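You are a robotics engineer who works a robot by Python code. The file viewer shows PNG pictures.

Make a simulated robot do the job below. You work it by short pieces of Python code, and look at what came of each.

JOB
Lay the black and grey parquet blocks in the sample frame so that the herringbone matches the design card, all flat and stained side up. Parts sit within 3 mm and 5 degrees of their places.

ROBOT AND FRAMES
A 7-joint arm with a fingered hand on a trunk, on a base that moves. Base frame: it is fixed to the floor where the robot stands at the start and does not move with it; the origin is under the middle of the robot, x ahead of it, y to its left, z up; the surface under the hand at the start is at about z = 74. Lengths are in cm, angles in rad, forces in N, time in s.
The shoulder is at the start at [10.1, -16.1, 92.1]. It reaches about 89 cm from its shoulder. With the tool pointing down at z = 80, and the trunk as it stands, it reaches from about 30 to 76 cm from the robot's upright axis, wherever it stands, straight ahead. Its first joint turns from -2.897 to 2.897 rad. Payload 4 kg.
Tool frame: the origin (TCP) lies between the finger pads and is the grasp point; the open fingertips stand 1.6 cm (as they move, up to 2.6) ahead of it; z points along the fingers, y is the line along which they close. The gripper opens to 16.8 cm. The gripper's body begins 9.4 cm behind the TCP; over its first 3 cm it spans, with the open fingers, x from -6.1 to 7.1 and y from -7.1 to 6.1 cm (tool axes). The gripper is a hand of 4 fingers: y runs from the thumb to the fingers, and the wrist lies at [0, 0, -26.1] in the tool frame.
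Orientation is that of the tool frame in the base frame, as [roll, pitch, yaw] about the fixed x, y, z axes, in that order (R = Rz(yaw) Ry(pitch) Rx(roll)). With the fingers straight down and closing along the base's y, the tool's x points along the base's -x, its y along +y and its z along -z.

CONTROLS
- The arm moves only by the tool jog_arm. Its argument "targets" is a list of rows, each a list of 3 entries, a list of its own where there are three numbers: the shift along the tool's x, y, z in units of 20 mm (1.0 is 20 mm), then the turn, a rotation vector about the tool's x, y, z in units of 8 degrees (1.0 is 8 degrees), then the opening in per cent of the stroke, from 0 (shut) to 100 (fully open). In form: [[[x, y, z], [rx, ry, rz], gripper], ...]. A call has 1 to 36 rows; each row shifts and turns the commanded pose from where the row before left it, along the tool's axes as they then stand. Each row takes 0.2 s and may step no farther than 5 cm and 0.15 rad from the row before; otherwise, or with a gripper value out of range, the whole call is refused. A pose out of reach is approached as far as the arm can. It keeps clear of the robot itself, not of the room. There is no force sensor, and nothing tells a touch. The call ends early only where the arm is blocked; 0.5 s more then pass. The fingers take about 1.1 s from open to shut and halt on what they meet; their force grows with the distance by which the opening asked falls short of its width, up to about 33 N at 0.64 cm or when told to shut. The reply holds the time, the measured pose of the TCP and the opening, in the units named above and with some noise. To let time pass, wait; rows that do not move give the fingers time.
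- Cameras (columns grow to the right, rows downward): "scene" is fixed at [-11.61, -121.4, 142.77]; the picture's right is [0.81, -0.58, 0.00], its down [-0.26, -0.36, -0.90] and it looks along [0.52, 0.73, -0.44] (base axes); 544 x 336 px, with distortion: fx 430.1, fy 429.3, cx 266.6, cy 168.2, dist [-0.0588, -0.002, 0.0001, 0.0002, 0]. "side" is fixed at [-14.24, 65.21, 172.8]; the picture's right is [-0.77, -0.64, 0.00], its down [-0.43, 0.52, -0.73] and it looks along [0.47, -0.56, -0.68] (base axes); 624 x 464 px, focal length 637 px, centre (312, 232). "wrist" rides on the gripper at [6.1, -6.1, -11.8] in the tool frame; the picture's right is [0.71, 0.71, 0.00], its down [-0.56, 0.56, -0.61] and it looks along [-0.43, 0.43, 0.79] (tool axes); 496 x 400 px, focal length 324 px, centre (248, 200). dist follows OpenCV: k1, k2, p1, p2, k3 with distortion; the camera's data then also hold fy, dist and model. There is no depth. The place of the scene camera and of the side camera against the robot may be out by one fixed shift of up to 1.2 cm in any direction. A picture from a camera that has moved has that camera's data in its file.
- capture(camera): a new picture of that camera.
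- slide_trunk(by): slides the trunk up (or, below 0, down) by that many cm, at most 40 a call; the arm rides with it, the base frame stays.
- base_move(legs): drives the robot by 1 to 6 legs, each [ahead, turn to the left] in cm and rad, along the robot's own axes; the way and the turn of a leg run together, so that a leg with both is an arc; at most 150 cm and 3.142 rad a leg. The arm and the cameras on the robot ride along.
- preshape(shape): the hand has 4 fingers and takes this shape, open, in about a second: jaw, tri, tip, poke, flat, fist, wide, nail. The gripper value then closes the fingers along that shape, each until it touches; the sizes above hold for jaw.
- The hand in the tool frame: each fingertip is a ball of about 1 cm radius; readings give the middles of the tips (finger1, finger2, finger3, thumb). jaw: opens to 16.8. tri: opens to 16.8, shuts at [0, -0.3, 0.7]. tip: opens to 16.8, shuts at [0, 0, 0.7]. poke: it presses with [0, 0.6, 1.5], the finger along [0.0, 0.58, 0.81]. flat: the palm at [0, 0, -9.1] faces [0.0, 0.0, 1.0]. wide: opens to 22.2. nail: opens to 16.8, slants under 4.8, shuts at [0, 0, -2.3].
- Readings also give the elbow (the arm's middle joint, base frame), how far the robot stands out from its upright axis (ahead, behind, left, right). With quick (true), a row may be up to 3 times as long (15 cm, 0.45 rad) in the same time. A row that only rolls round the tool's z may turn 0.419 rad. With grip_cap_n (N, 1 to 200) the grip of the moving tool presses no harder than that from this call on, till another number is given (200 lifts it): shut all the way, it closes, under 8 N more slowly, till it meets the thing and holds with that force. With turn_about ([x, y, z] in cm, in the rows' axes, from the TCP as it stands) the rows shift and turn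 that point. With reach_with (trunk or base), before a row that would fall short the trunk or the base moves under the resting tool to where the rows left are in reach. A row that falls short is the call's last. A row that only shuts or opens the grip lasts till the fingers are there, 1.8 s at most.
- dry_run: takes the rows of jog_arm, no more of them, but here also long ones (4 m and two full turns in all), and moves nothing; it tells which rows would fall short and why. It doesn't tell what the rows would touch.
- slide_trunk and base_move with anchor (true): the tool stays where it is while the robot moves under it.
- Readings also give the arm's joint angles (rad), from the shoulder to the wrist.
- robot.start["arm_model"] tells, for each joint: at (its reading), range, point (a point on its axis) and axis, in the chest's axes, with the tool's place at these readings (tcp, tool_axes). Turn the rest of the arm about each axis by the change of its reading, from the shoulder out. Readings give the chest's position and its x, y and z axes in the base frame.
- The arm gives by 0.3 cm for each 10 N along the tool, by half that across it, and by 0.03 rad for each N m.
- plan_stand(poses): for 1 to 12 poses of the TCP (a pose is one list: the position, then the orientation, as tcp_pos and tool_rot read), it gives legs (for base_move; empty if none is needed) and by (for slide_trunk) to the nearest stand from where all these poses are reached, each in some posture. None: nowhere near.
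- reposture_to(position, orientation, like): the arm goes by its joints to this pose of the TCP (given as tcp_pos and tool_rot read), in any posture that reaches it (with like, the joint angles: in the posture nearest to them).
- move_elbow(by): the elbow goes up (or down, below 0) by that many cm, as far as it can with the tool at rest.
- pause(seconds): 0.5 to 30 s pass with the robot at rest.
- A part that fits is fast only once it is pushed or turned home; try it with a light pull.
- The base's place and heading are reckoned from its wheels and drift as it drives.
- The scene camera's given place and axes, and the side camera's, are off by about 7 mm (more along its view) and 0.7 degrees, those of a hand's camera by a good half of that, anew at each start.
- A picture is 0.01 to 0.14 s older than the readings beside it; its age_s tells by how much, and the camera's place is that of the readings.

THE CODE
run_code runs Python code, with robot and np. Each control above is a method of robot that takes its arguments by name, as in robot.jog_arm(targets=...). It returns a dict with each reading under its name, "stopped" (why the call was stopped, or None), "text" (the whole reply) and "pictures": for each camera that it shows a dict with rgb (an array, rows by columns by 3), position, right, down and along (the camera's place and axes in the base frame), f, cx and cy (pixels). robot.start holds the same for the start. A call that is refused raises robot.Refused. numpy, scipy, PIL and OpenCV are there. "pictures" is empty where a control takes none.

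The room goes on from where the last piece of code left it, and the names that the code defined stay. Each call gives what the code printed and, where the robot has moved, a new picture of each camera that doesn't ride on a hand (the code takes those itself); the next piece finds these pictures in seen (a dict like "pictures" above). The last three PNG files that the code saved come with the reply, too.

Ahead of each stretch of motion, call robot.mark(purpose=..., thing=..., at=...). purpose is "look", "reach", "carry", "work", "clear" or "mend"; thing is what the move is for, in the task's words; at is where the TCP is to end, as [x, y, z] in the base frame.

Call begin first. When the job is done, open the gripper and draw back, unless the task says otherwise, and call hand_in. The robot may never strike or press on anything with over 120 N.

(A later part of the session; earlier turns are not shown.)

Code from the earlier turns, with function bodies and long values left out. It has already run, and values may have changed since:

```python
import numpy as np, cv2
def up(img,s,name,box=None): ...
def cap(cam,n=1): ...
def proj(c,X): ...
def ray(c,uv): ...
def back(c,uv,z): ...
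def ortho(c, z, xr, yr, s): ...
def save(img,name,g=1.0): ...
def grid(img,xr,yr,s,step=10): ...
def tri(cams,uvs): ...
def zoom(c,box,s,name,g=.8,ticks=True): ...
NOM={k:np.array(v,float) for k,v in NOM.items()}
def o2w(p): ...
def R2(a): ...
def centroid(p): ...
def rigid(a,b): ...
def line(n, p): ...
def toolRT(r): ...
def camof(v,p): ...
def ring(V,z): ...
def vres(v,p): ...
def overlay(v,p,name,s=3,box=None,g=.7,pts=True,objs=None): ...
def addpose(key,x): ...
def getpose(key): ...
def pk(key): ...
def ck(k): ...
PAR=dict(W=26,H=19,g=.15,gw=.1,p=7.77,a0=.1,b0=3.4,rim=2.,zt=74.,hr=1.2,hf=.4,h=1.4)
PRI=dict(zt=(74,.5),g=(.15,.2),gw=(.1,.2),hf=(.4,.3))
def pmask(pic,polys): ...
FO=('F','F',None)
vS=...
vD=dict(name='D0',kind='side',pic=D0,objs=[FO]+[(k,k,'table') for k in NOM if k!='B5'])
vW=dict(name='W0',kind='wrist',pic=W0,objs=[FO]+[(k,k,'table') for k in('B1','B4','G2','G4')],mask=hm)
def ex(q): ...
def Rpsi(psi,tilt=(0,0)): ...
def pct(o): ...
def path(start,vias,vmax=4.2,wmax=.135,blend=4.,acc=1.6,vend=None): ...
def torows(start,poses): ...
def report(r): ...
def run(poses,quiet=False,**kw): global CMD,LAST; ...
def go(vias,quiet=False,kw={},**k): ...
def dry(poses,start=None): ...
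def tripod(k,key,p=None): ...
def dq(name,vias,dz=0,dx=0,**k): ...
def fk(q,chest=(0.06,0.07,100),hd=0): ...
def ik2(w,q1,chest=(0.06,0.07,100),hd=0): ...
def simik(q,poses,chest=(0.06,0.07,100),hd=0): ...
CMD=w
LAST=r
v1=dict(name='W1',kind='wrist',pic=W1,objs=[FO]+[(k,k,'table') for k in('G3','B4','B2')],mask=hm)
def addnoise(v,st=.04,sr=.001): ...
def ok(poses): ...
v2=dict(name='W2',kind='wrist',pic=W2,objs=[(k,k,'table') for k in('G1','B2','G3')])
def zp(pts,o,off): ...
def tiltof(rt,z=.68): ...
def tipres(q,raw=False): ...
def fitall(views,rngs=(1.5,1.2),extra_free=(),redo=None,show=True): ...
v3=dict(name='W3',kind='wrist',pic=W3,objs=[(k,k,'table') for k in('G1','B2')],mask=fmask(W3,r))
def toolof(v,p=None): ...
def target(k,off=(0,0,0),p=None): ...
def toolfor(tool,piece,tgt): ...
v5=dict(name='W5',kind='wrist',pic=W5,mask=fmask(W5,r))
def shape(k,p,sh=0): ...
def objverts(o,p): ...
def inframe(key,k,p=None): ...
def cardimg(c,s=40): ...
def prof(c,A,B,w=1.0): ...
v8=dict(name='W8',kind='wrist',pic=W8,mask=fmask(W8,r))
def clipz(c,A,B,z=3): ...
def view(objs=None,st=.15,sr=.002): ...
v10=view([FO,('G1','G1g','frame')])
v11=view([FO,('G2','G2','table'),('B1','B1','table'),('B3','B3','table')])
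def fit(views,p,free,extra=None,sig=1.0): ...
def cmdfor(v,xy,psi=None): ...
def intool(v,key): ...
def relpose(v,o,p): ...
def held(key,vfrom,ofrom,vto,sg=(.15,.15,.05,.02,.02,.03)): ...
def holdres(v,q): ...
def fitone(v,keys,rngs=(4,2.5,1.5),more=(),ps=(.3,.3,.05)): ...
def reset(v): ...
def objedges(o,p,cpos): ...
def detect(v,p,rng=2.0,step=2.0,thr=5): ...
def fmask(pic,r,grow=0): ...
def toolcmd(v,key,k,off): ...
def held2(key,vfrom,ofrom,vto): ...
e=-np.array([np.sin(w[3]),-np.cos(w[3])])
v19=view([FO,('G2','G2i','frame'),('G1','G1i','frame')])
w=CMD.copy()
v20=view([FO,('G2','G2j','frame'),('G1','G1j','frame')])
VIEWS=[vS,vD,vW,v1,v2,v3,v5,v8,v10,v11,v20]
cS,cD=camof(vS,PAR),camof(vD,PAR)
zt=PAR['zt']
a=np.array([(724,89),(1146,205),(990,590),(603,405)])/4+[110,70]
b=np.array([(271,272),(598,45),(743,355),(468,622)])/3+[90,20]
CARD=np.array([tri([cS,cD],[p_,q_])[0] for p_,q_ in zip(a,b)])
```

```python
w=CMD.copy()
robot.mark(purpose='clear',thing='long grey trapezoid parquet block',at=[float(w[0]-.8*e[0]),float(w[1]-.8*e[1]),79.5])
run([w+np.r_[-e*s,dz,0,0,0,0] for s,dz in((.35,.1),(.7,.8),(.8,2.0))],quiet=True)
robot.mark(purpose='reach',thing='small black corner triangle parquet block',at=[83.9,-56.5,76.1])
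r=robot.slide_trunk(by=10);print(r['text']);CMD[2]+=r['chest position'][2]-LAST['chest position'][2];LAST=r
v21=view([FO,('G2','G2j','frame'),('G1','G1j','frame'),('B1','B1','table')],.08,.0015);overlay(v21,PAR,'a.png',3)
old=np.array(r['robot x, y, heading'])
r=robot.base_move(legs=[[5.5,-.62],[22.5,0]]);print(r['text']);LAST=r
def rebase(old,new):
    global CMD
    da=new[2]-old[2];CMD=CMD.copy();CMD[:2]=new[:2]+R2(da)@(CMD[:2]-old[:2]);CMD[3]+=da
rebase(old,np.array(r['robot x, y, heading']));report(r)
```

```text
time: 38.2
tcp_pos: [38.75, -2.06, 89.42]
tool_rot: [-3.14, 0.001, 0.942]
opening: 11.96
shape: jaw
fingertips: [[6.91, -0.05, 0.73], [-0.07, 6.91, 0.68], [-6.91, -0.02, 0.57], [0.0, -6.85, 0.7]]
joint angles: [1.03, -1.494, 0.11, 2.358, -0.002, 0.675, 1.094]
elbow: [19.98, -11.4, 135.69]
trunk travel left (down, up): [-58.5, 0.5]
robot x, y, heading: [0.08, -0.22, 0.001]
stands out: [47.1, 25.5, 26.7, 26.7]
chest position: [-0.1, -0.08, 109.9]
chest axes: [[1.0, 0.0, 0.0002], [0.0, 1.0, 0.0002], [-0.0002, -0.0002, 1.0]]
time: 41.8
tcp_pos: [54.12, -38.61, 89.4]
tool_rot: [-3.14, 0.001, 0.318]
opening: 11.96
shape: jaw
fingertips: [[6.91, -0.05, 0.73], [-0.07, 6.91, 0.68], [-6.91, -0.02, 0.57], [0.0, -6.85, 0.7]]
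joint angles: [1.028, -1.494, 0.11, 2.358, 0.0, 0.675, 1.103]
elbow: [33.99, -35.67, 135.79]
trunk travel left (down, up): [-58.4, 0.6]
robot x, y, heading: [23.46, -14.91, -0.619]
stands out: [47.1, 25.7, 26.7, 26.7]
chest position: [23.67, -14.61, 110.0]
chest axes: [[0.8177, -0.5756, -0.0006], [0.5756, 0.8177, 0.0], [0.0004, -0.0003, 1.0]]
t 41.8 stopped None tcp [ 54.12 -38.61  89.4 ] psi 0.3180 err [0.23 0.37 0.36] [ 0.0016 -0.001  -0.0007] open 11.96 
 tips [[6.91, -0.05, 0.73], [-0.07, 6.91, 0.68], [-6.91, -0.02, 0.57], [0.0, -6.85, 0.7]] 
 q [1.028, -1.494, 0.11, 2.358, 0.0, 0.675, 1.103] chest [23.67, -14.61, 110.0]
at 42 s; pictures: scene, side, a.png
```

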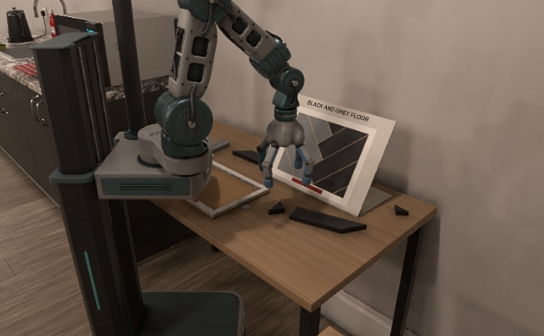

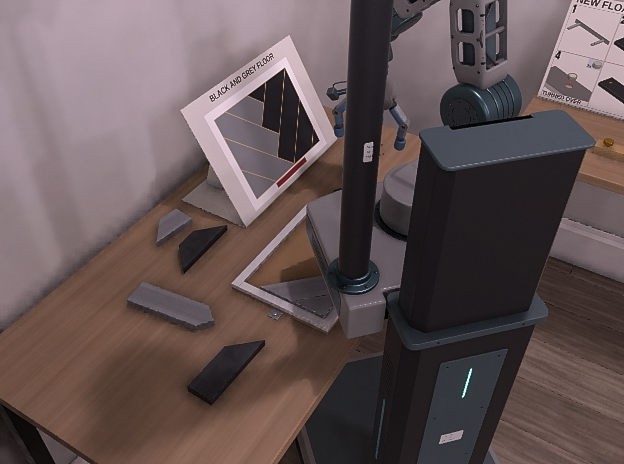

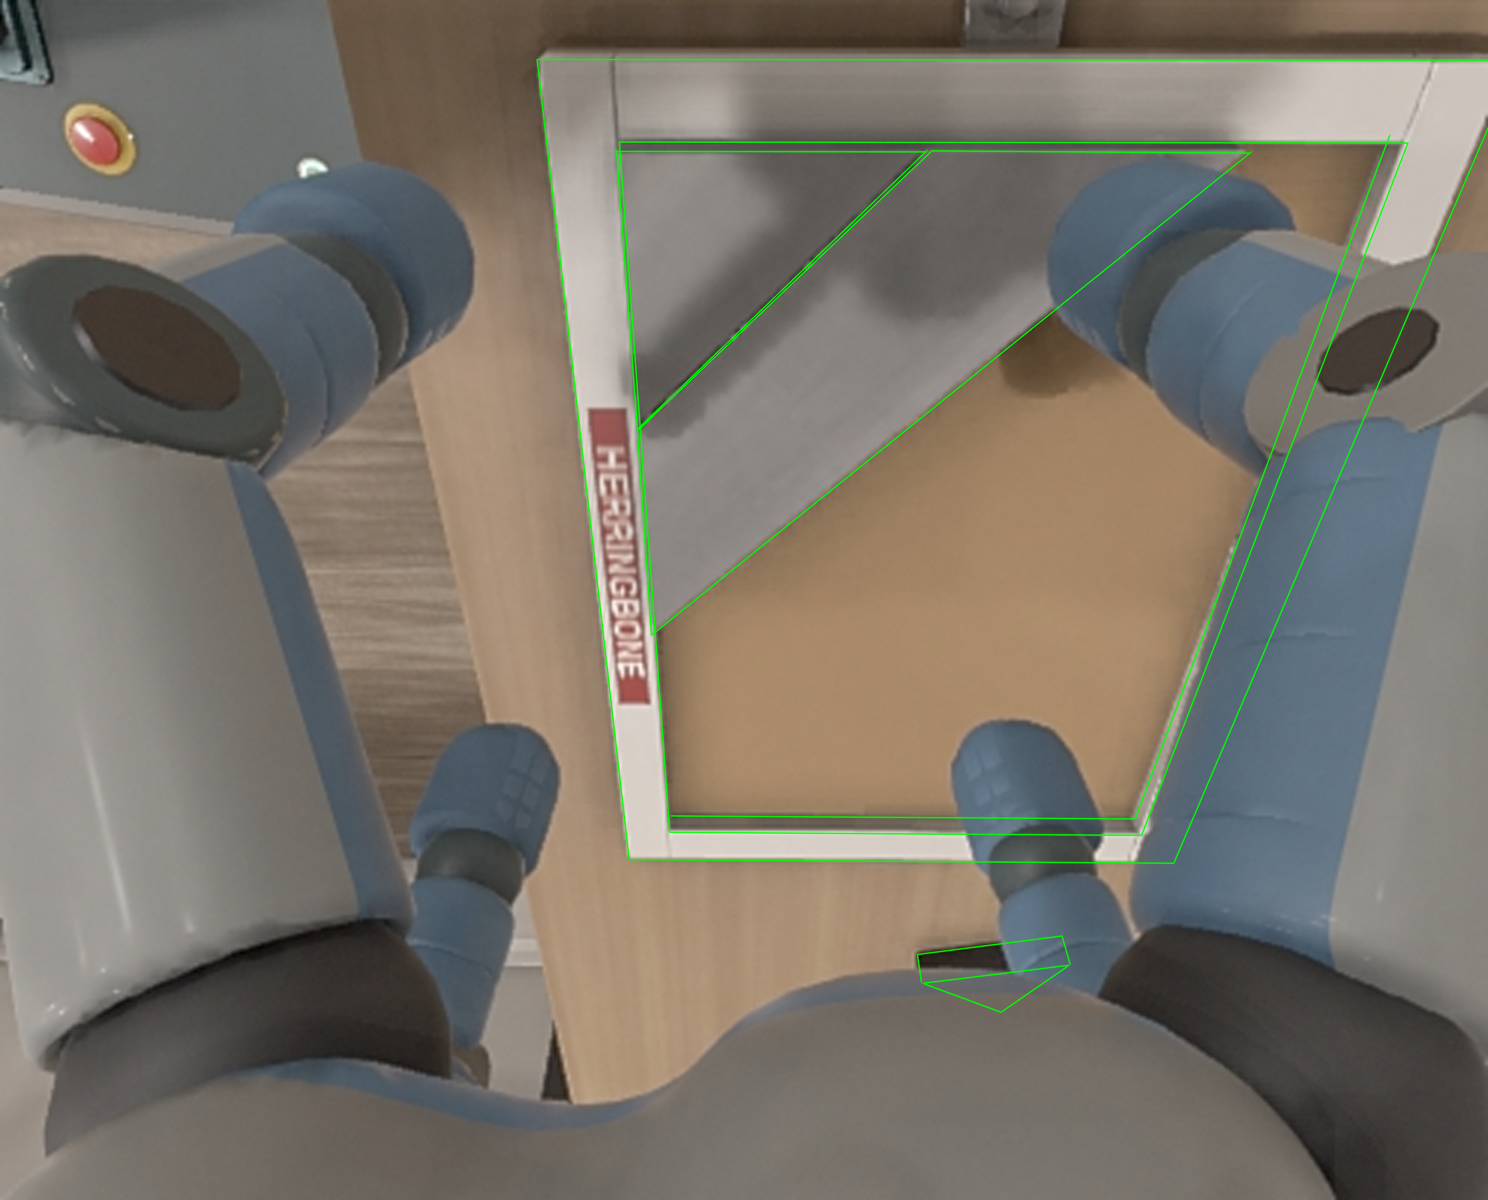

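```python
CMD[:3]=np.array(LAST['tcp_pos'])-[.05,.02,0]
def camof(v,p):
    c=dict(v['pic']);k=v['kind']
    if '_M' not in v['pic']:
        u_,s_,vt=np.linalg.svd(np.stack([c['right'],c['down'],c['along']],1));v['pic']['_M']=u_@vt
    M=v['pic']['_M'];rod=lambda x:cv2.Rodrigues(np.array(x,float))[0]
    pos=c['position']+M@np.array([p[k+'_t%d'%i] for i in range(3)]);M=M@rod([p[k+'_r%d'%i] for i in range(3)])
    n=v['name']
    if n+'_t0' in p:
        pos=pos+np.array([p[n+'_t%d'%i] for i in range(3)]);M=rod([p[n+'_r%d'%i] for i in range(3)])@M
    b=v.get('base')
    if b:
        Rb=rod([0,0,p[b+'_a']]);o=BORG[b];pos=o+Rb@(pos-o)+[p[b+'_x'],p[b+'_y'],p[b+'_z']];M=Rb@M
    c['position']=pos;c['right'],c['down'],c['along']=M.T
    return c
BORG={};BASE=[None]
def newbase(b):
    BORG[b]=np.array([*LAST['tcp_pos'][:2],0.]);BASE[0]=b
    for s,sg in(('_x',.6),('_y',.6),('_a',.015),('_z',.05)):PAR[b+s]=0.;PRI[b+s]=(0,sg)
_view=view
def view(objs=None,st=.08,sr=.0015):
    v=_view(objs,st,sr);v['base']=BASE[0];return v
def w2c(xy,psi=0.):
    """world (x,y,psi) -> the arm's drifted frame"""
    b=BASE[0];o=BORG[b][:2];return np.r_[o+R2(-PAR[b+'_a'])@(np.array(xy)-o-[PAR[b+'_x'],PAR[b+'_y']]),psi-PAR[b+'_a']]
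newbase('Sa')
v22=view([FO]+[(k,k,'table') for k in('B3','B1','B5')]);overlay(v22,PAR,'a.png',3)
```

```text
at 42 s; pictures: a.png
```

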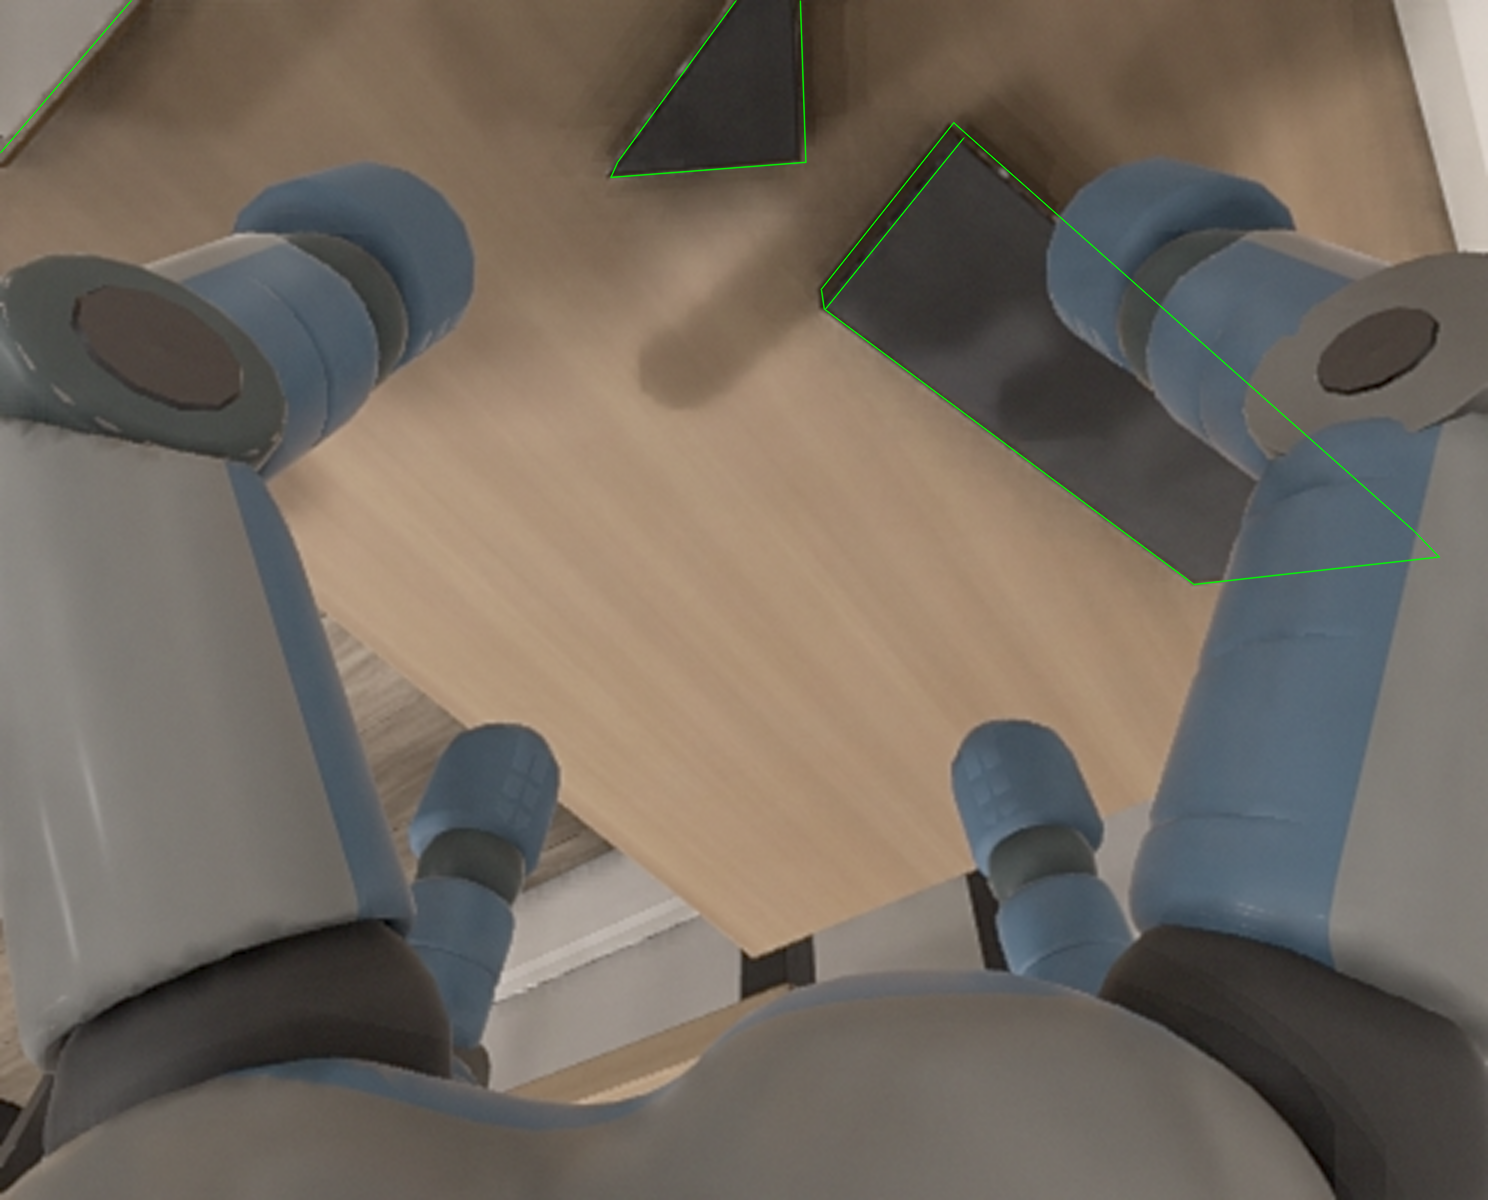

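```python
def bk(b):return [b+s for s in('_x','_y','_a','_z')]
fitone(v22,[],(5,3,2,1.5),more=bk('Sa'));print([round(PAR[k],3) for k in bk('Sa')])
def carddist(Pp):
    o=CARD[3];a=CARD[2]-o;b=CARD[0]-o;s=np.clip((Pp-o)@a/(a@a),0,1);t=np.clip((Pp-o)@b/(b@b),0,1)
    return np.linalg.norm(Pp-o-s[:,None]*a-t[:,None]*b,axis=1)
def handballs(op):
    rt=op/2+1;K=tiltof(rt)[1];B=[]
    for e in np.array([[1,0,0],[0,1,0],[-1,0,0],[0,-1,0.]]):
        B+=[(*((rt+.2)*e+[0,0,.7]),1.25),(*((rt+K[0])/2*e+[0,0,-2.4]),1.2),(*(K[0]*e+[0,0,K[1]]),1.75),(*((K[0]+3.9)/2*e+[0,0,-8.3]),1.6),(*(3.9*e+[0,0,-11.8]),2.5)]
    B+=[(0,0,-14,4.8),(0,0,-19,3.8),(0,0,-26,6.2),(6.6,-6.6,-12.8,2.0),(5,-5,-15,1.8)]
    return np.array(B)
def clear(pp):
    best=(99,);wall=99;n=np.array([np.cos(.153),np.sin(.153)])
    for i,w in enumerate(pp):
        B=handballs(w[4]);Pp=B[:,:3]@Rpsi(w[3],w[5:7]).T+w[:3];d=carddist(Pp)-B[:,3]
        if d.min()<best[0]:best=(d.min().round(1),i,B[d.argmin()].round(1).tolist())
        wall=min(wall,((np.array([96.8,-61.1])-Pp[:,:2])@n-B[:,3]).min())
    print('card clearance',best,'table back edge',round(wall,1))
c,ap,rr=tripod('B5','B5');cc=w2c(c,ap+np.pi/2);ps=cc[2];print(cc)
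vias=[(71,-59,83,-1.2,9),(80,-59.5,80.5,ps,7.5),(cc[0],cc[1]-1.3,79.6,ps,7.5)]
pp=path(CMD,vias,blend=[8,2]);full=np.vstack([pp,path(pp[-1],[(cc[0],cc[1],77.9,ps,5),(cc[0],cc[1],76.05,ps,4.5)],vmax=1)])
clear(pp);clear(full);print(ok(full))
qs=simik(LAST['joint angles'],full,LAST['chest position'],-.619);print(qs[-1].round(2))
print('forearm',min(carddist(np.array([fk(q,LAST['chest position'],-.619)[2][4]])).min() for q in qs)-7)
```

```text
W22 n 292 res 0.25 tool [ 54.243 -38.497  89.588] -cmd [0.173 0.133 0.188] [ 0.0013 -0.0036  0.001 ]
[0.126, 0.041, -0.004, 0.052]
[ 83.81920458 -56.38409496  -1.54663783]
card clearance (np.float64(0.9), 15, [-7.2, 0.0, -5.3, 1.8]) table back edge 3.4
card clearance (np.float64(0.9), 15, [-7.2, 0.0, -5.3, 1.8]) table back edge 3.4
True
[ 0.33 -0.45  1.25  0.91 -0.    0.99  2.62]
forearm 4.524401213824767
at 42 s; pictures: scene, side
```

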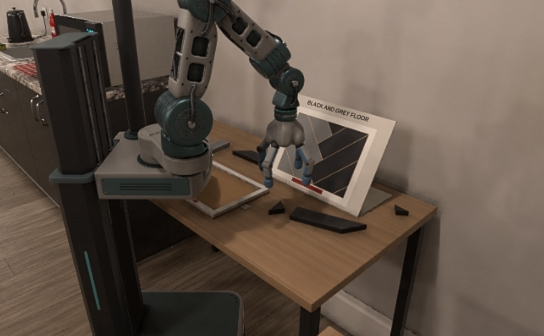

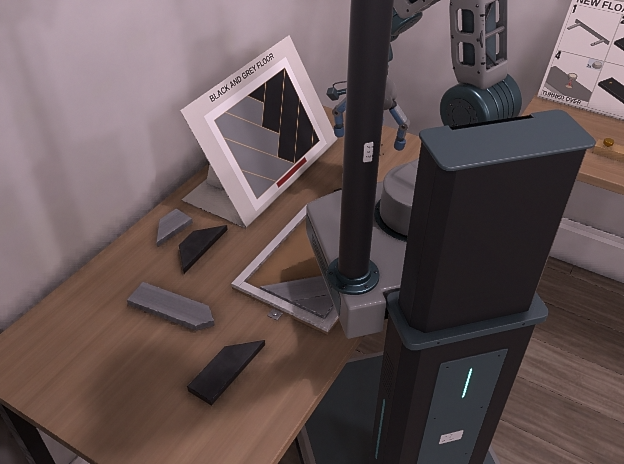

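```python
vias=[(70,-61,83,-1.2,8),(81,-62,80.2,ps,7),(cc[0],cc[1]-1.6,79.3,ps,7)]
pp=path(CMD,vias,blend=[8,2.5],vend=1.1);tail=path(pp[-1],[(cc[0],cc[1],77.9,ps,5),(cc[0],cc[1],76.05,ps,4.5)],vmax=.5)
clear(pp);clear(tail);assert ok(np.vstack([pp,tail]))
r=run(pp)
v23=view([('B5','B5','table')]);overlay(v23,PAR,'a.png',3)
zoom(cap('scene'),(330,90,460,240),8,'b.png',.7)
```

```text
card clearance (np.float64(2.4), 18, [-3.9, 0.0, -11.8, 2.5]) table back edge 3.6
card clearance (np.float64(1.4), 3, [-3.9, 0.0, -11.8, 2.5]) table back edge 3.6
t 45.9 stopped None tcp [ 83.95 -57.73  79.21] psi -1.5470 err [ 0.13  0.25 -0.09] [-0.0036 -0.005   0.0004] open 7.17 
 tips [[4.45, 0.0, 0.53], [-0.01, 4.57, 0.66], [-4.5, 0.0, 0.65], [0.03, -4.45, 0.64]] 
 q [0.293, -0.37, 1.201, 0.874, -0.005, 1.072, 2.587] chest [23.64, -14.38, 109.85]
at 46 s; pictures: scene, side, a.png, b.png
```

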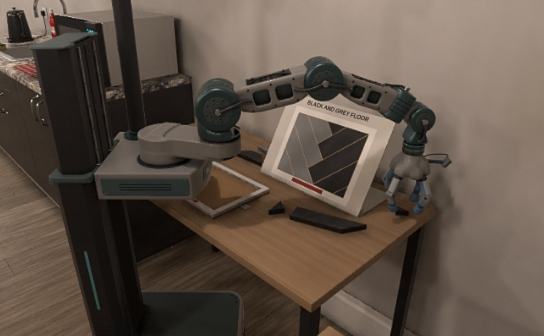

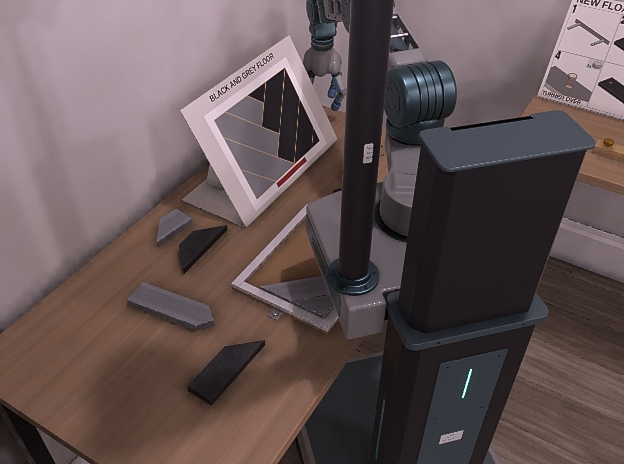

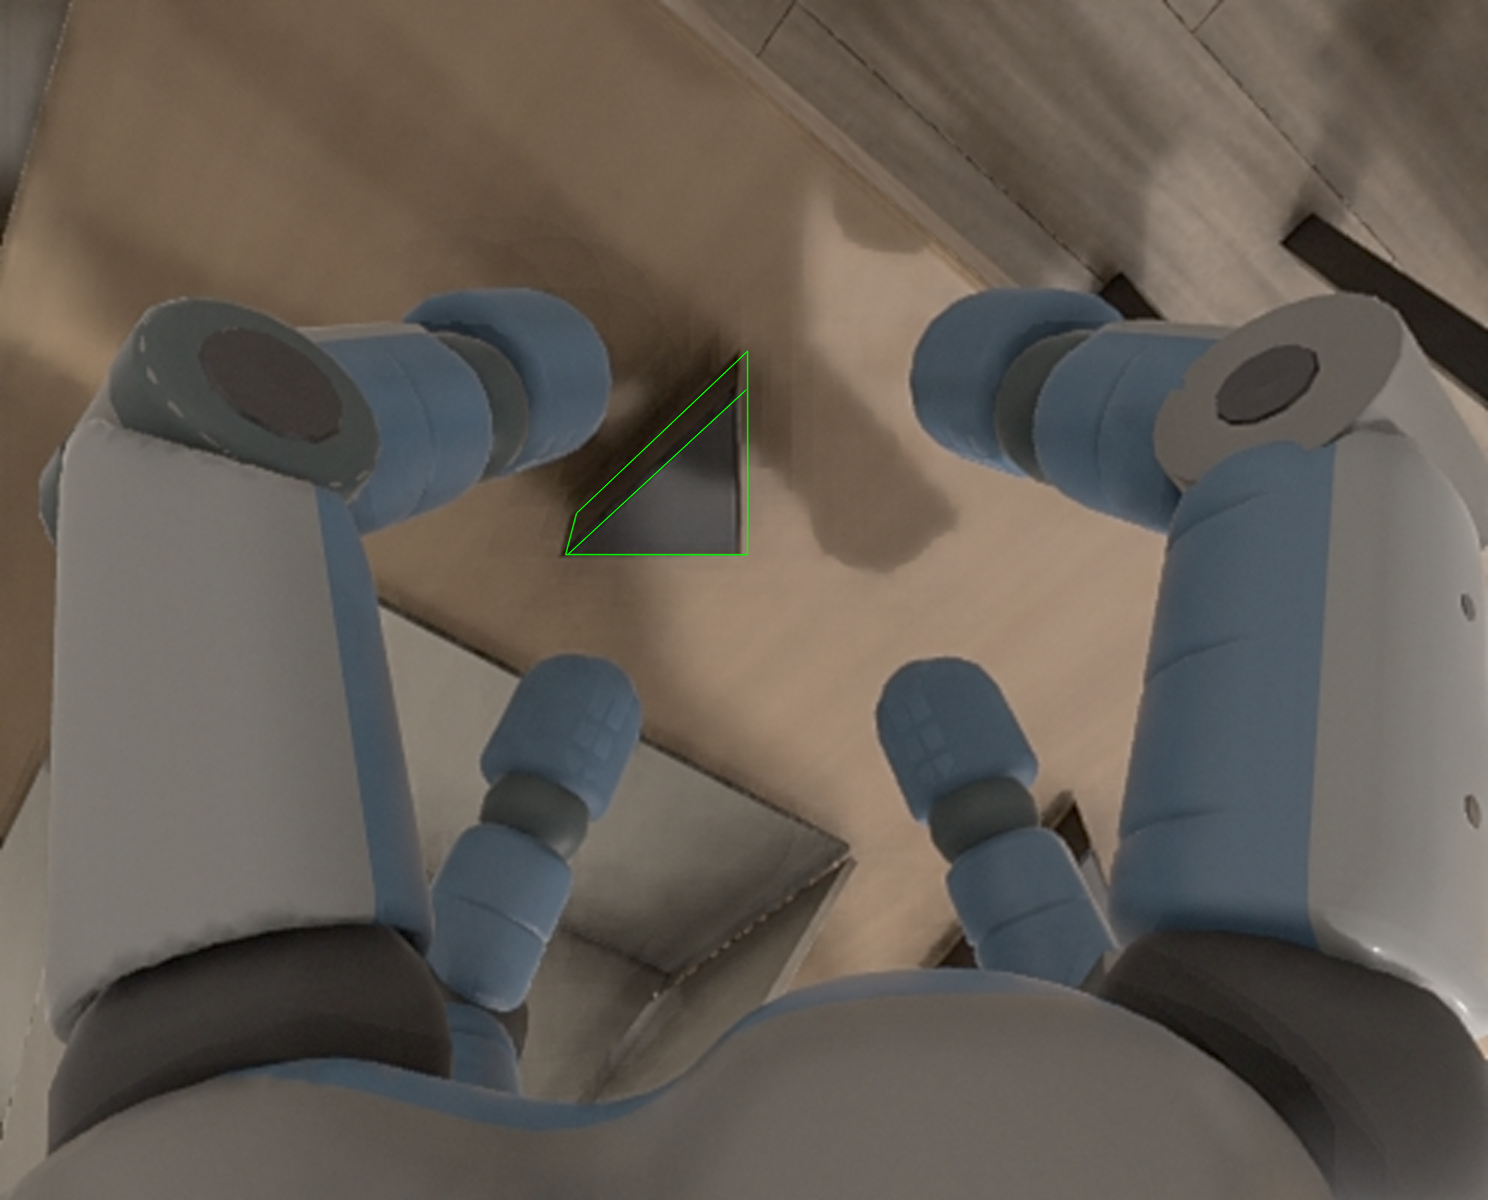

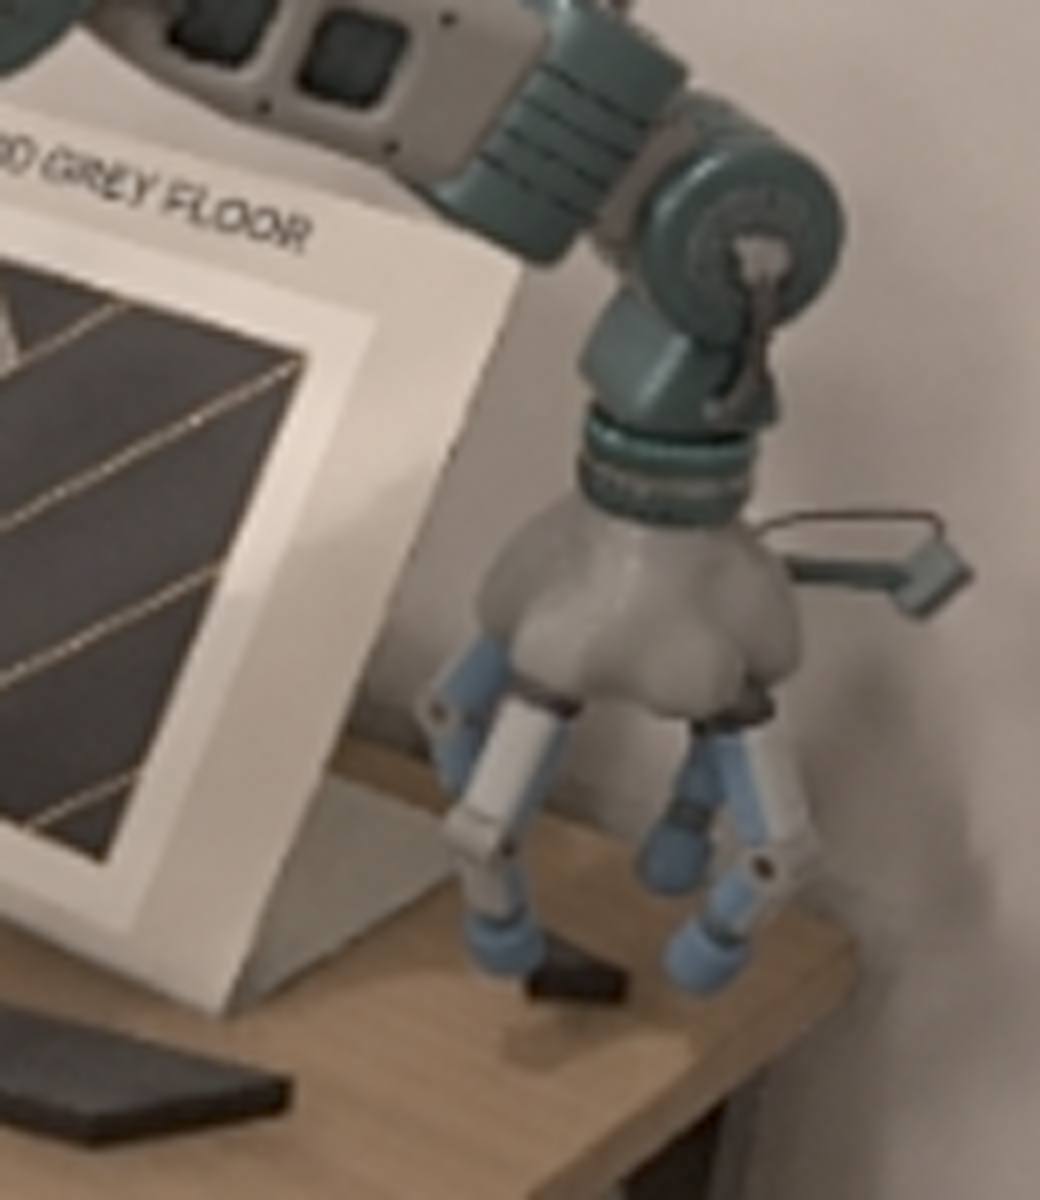

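```python
addpose('B5a',getpose('B5'));v23['objs']=[('B5','B5a','table')];fitone(v23,['B5a'],(5,3,2,1.5))
def cmd_for(v,xy,z,psi):
    """commanded pose that puts the true TCP at xy,z,psi, by the offsets seen in view v"""
    R,t=toolof(v);cm=v['cmd'];da=(np.arctan2(R[1,0],R[0,0])-cm[3]+np.pi)%(2*np.pi)-np.pi;b=PAR[v['base']+'_a'] if v.get('base') else 0
    return np.r_[cm[:2]+R2(-b)@(np.array(xy)-t[:2]),z-(t[2]-cm[2]),psi-da]
c,ap,rr=tripod('B5','B5a');g=cmd_for(v23,c,PAR['zt']+2.05,ap+np.pi/2);print(c,g,rr)
g[2]=np.clip(g[2],75.9,76.1)
pp=path(CMD,[(g[0],g[1],78.0,g[3],5.2),(g[0],g[1],g[2],g[3],4.4)],blend=.8,vmax=1.3,acc=.9,vend=.6)
pp=np.vstack([pp,[[*g,1.9,0,0]]]);clear(pp)
r=run(pp,grip_cap_n=5)
addpose('B5b',getpose('B5a'));v24=view([('B5','B5b','table')]);fitone(v24,['B5b'],(5,3,2,1.5));print(intool(v24,'B5b').round(2))
overlay(v24,PAR,'a.png',7,(160,110,340,280))
```

```text
W23 n 102 res 0.12 tool [ 83.969 -57.903  79.218] -cmd [ 0.15   0.081 -0.082] [-0.0044 -0.0058  0.0034]
  B5a pose [ 84.759 -56.34   -2.325] inframe [39.237 39.295 -0.906] z,rx,ry [0, 0, 0] sd [0.089, 0.091, 0.009]
[ 83.95610189 -56.35234679] [ 83.79972088 -56.43304074  76.07240923  -1.53585654] 2.496515605697646
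card clearance (np.float64(1.5), 2, [-3.9, 0.0, -11.8, 2.5]) table back edge 3.6
t 48.3 stopped None tcp [ 83.92 -56.21  75.87] psi -1.5370 err [ 0.12  0.22 -0.2 ] [-0.0026 -0.005   0.0011] open 2.41 
 tips [[2.02, 0.01, 0.59], [0.02, 1.89, 0.53], [-1.97, -0.02, 0.65], [0.04, -2.19, 0.71]] 
 q [0.316, -0.426, 1.251, 0.902, -0.005, 0.993, 2.609] chest [23.62, -14.6, 109.97]
W24 n 33 res 0.5 tool [ 83.923 -56.441  76.047] -cmd [ 0.123 -0.008 -0.025] [-0.0028 -0.0069  0.0051]
  B5b pose [ 84.513 -56.305  -2.325] inframe [39.164 39.057 -0.907] z,rx,ry [0, 0, 0] sd [0.092, 0.098, 0.017]
[[-2.7  -1.29  2.12]
 [-0.11  1.29  2.11]
 [ 2.46 -1.3   2.09]]
at 48 s; pictures: scene, side, a.png
```

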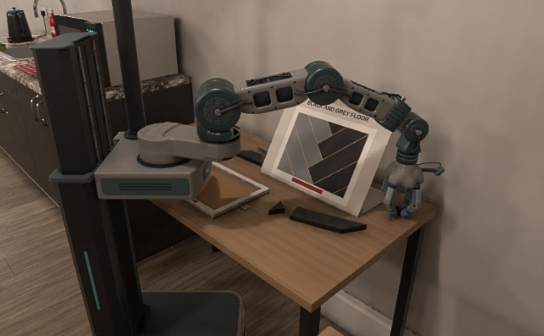

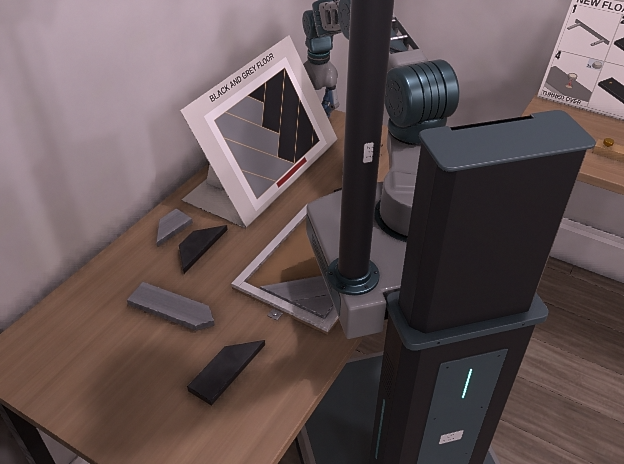

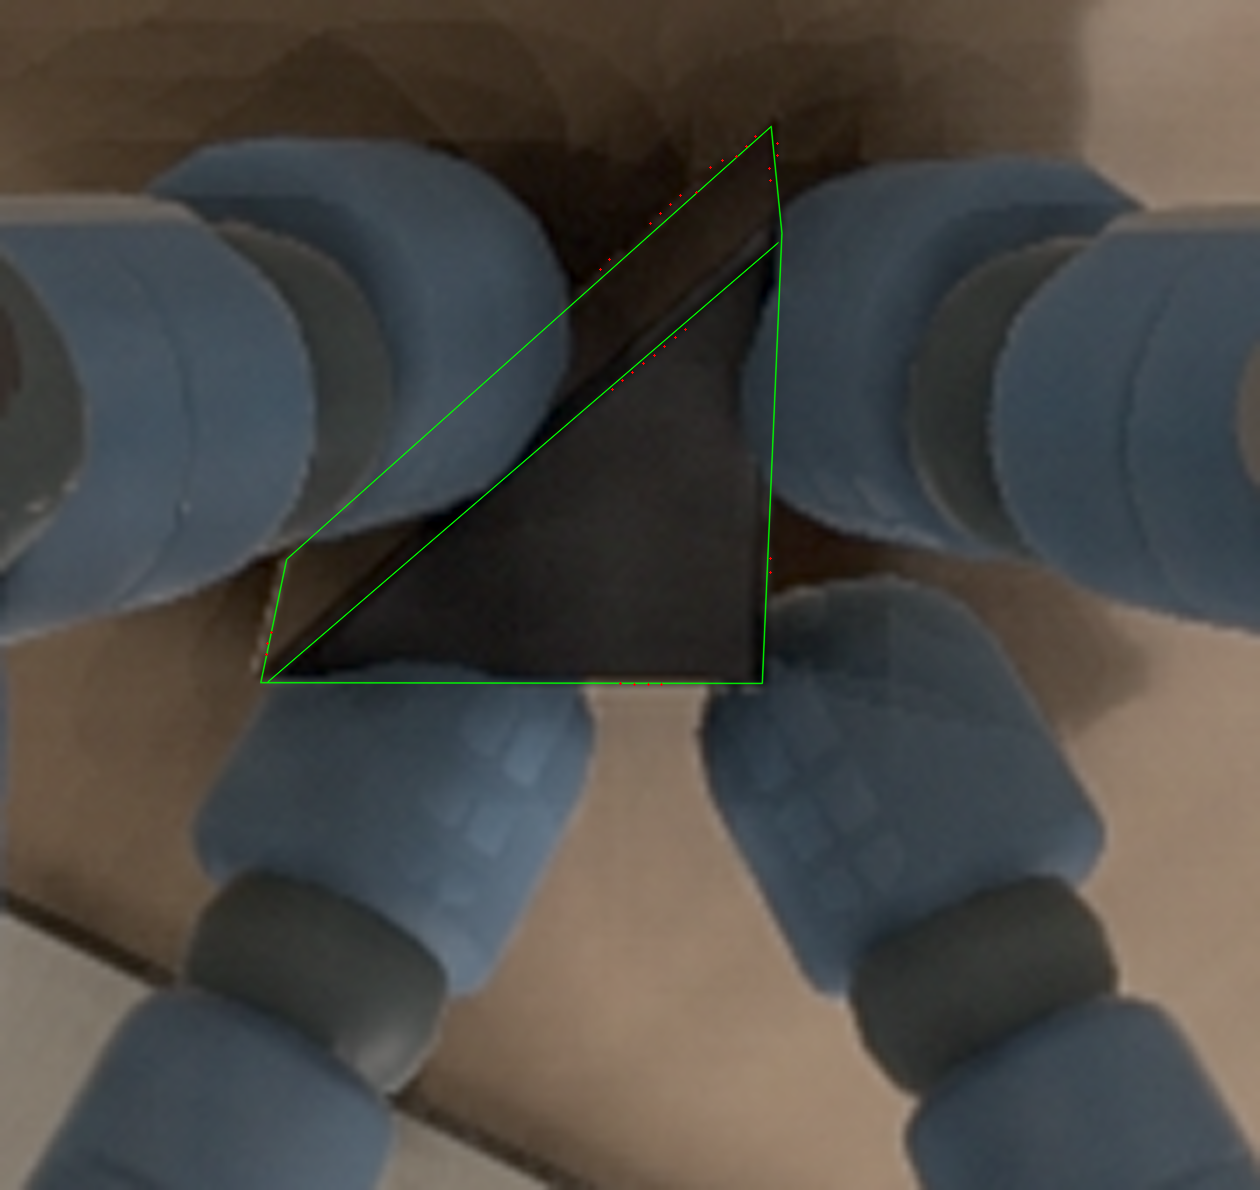

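```python
R,t=toolof(v24);tl=toolfor((t[0],t[1],np.arctan2(R[1,0],R[0,0])),getpose('B5b'),target('B5',np.array([-.2,.2,0])));print(tl)
robot.mark(purpose='carry',thing='small black corner triangle parquet block',at=[float(tl[0]),float(tl[1]),77.4])
x,y,z,ps,op=CMD[:5];hd=-.619;pre=tl[:2]+21.5*np.array([np.cos(hd),np.sin(hd)]);print(pre)
go([(x,y-.3,77.5,ps,op)],vmax=1.0,acc=.8,vend=2,quiet=True)
vv=view([]);save(np.hstack([zoom(q_['pic'],(160,110,340,280),4,None,.6) for q_ in(v24,vv)]),'a.png')
dif=np.abs(vv['pic']['rgb'][175:203,225:262]-v24['pic']['rgb'][175:203,225:262]).mean();print('diff',dif);assert dif<15
pp=path(CMD,[(x-.8,-62.3,79.5,ps,op),(70,-61,81,-1.3,op),(pre[0],pre[1],80.3,tl[2],op)],blend=[2.5,8]);clear(pp);assert ok(pp)
r=run(pp)
v25=view([FO]+[(k,k,'table') for k in('B3','B1')]);overlay(v25,PAR,'b.png',3)
```

```text
[ 39.86750365 -23.85261679  -0.63425123]
[ 57.37837397 -36.32736812]
diff 1.980695
card clearance (np.float64(2.2), 0, [-3.9, 0.0, -11.8, 2.5]) table back edge 4.6
t 52.3 stopped None tcp [ 57.29 -36.23  80.3 ] psi -0.6290 err [-0.09  0.1   0.  ] [-0.0046 -0.003  -0.0053] open 2.4 
 tips [[2.02, 0.01, 0.59], [0.02, 1.89, 0.53], [-1.94, 0.11, 0.6], [-0.07, -2.11, 0.73]] 
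 q [0.796, -1.337, 0.398, 2.41, 0.0, 0.337, 2.128] chest [23.63, -14.48, 109.47]
at 52 s; pictures: scene, side, a.png, b.png
```

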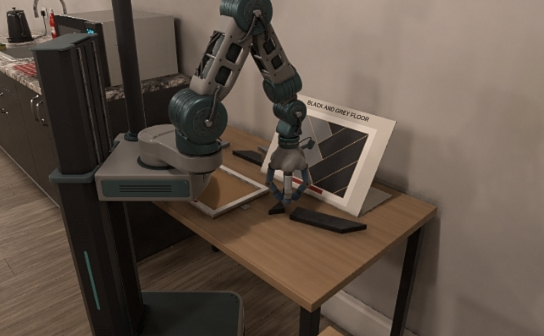

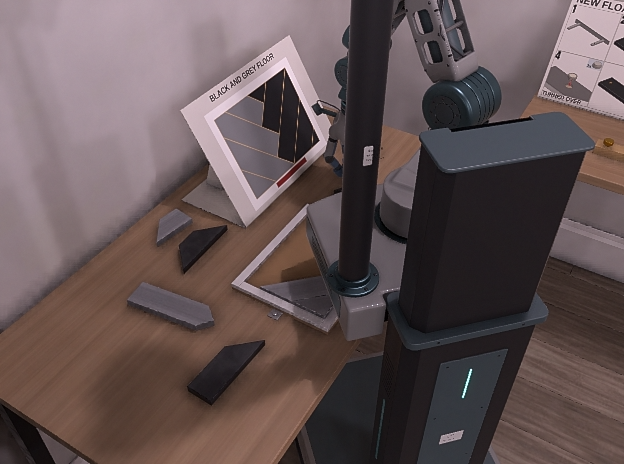

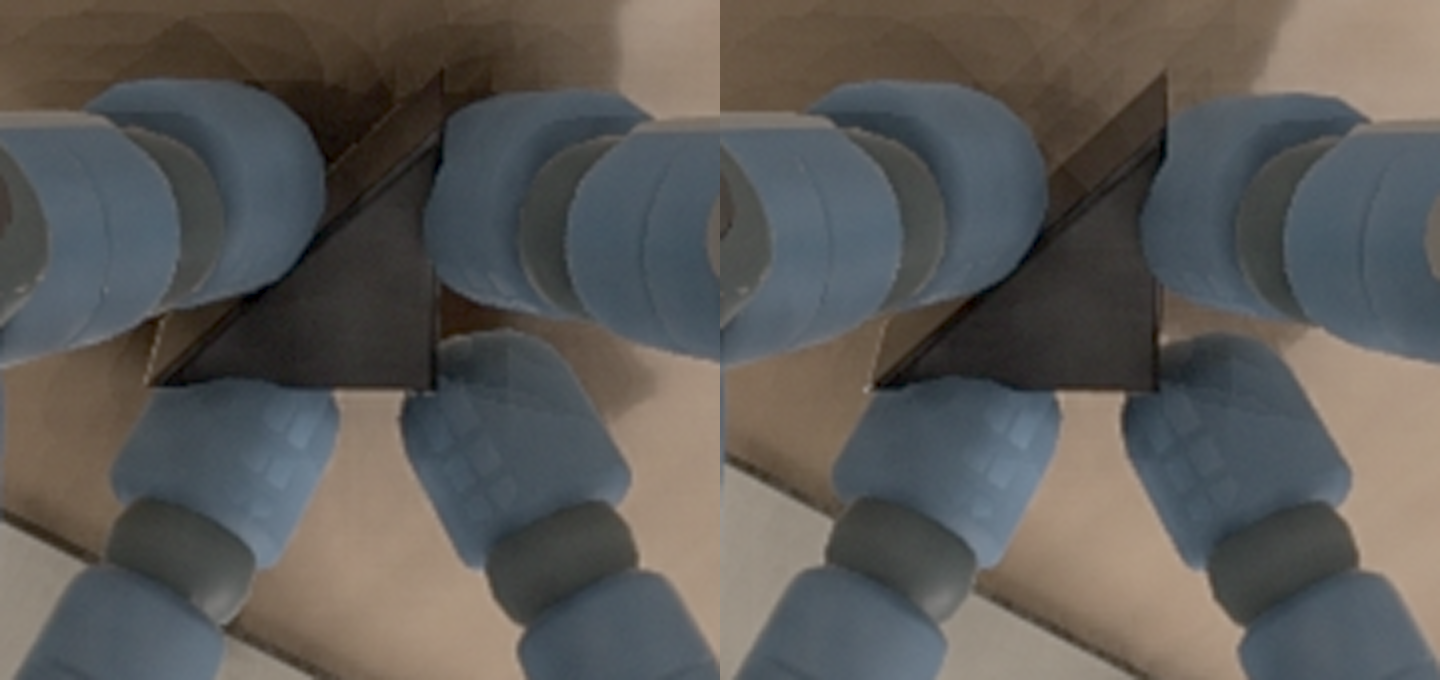

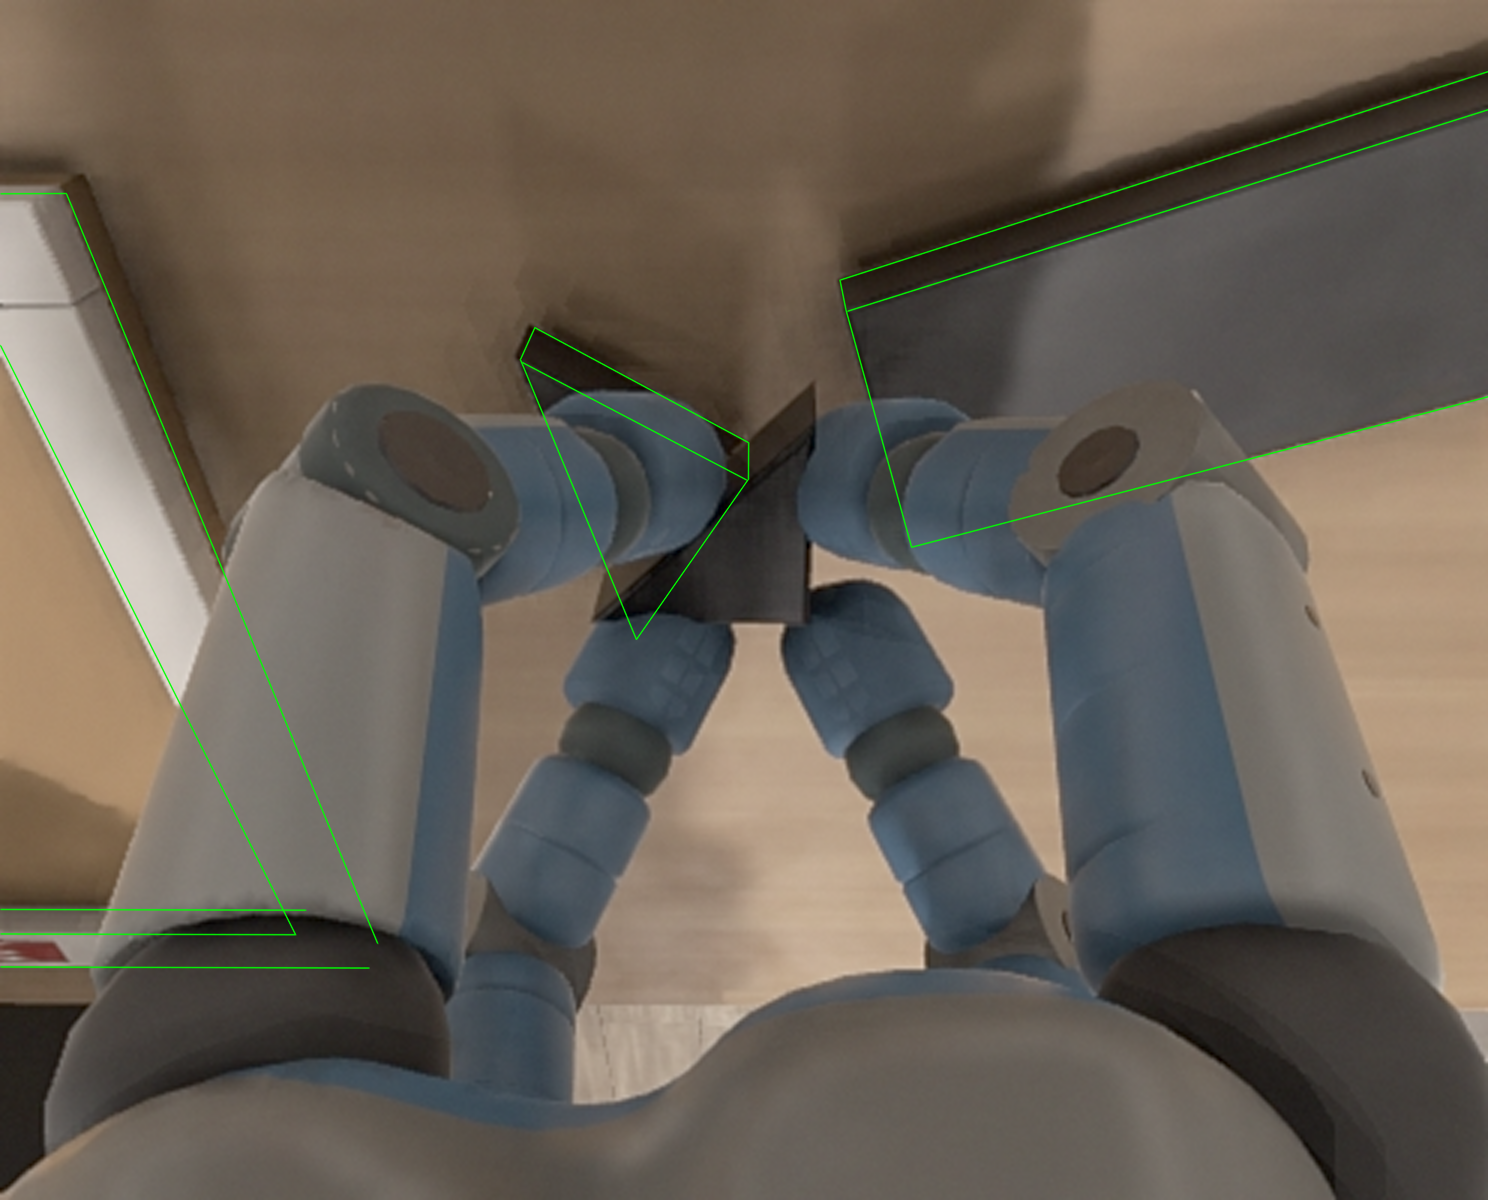

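```python
old=np.array(LAST['robot x, y, heading']);off=np.array(LAST['tcp_pos'])-CMD[:3]
r=robot.base_move(legs=[[-21.5,0]]);LAST=r;rebase(old,np.array(r['robot x, y, heading']));report(r);print(r['robot x, y, heading'],r['stopped'])
newbase('Sb')
v26=view();v26['objs']=[FO,held('B5c',v24,v24['objs'][0],v26),('G2','G2j','frame')];overlay(v26,PAR,'b.png',3)
```

```text
t 54.0 stopped None tcp [ 39.93 -24.18  80.08] psi -0.6270 err [-0.24 -0.86 -0.22] [-0.0026 -0.005   0.0047] open 2.32 
 tips [[2.02, 0.01, 0.59], [-0.03, 1.99, 0.45], [-2.0, 0.04, 0.58], [-0.07, -2.11, 0.73]] 
 q [0.796, -1.333, 0.398, 2.409, 0.0, 0.339, 2.128] chest [6.26, -2.39, 109.35]
[5.98, -2.3, -0.609] None
at 54 s; pictures: scene, side, b.png
```

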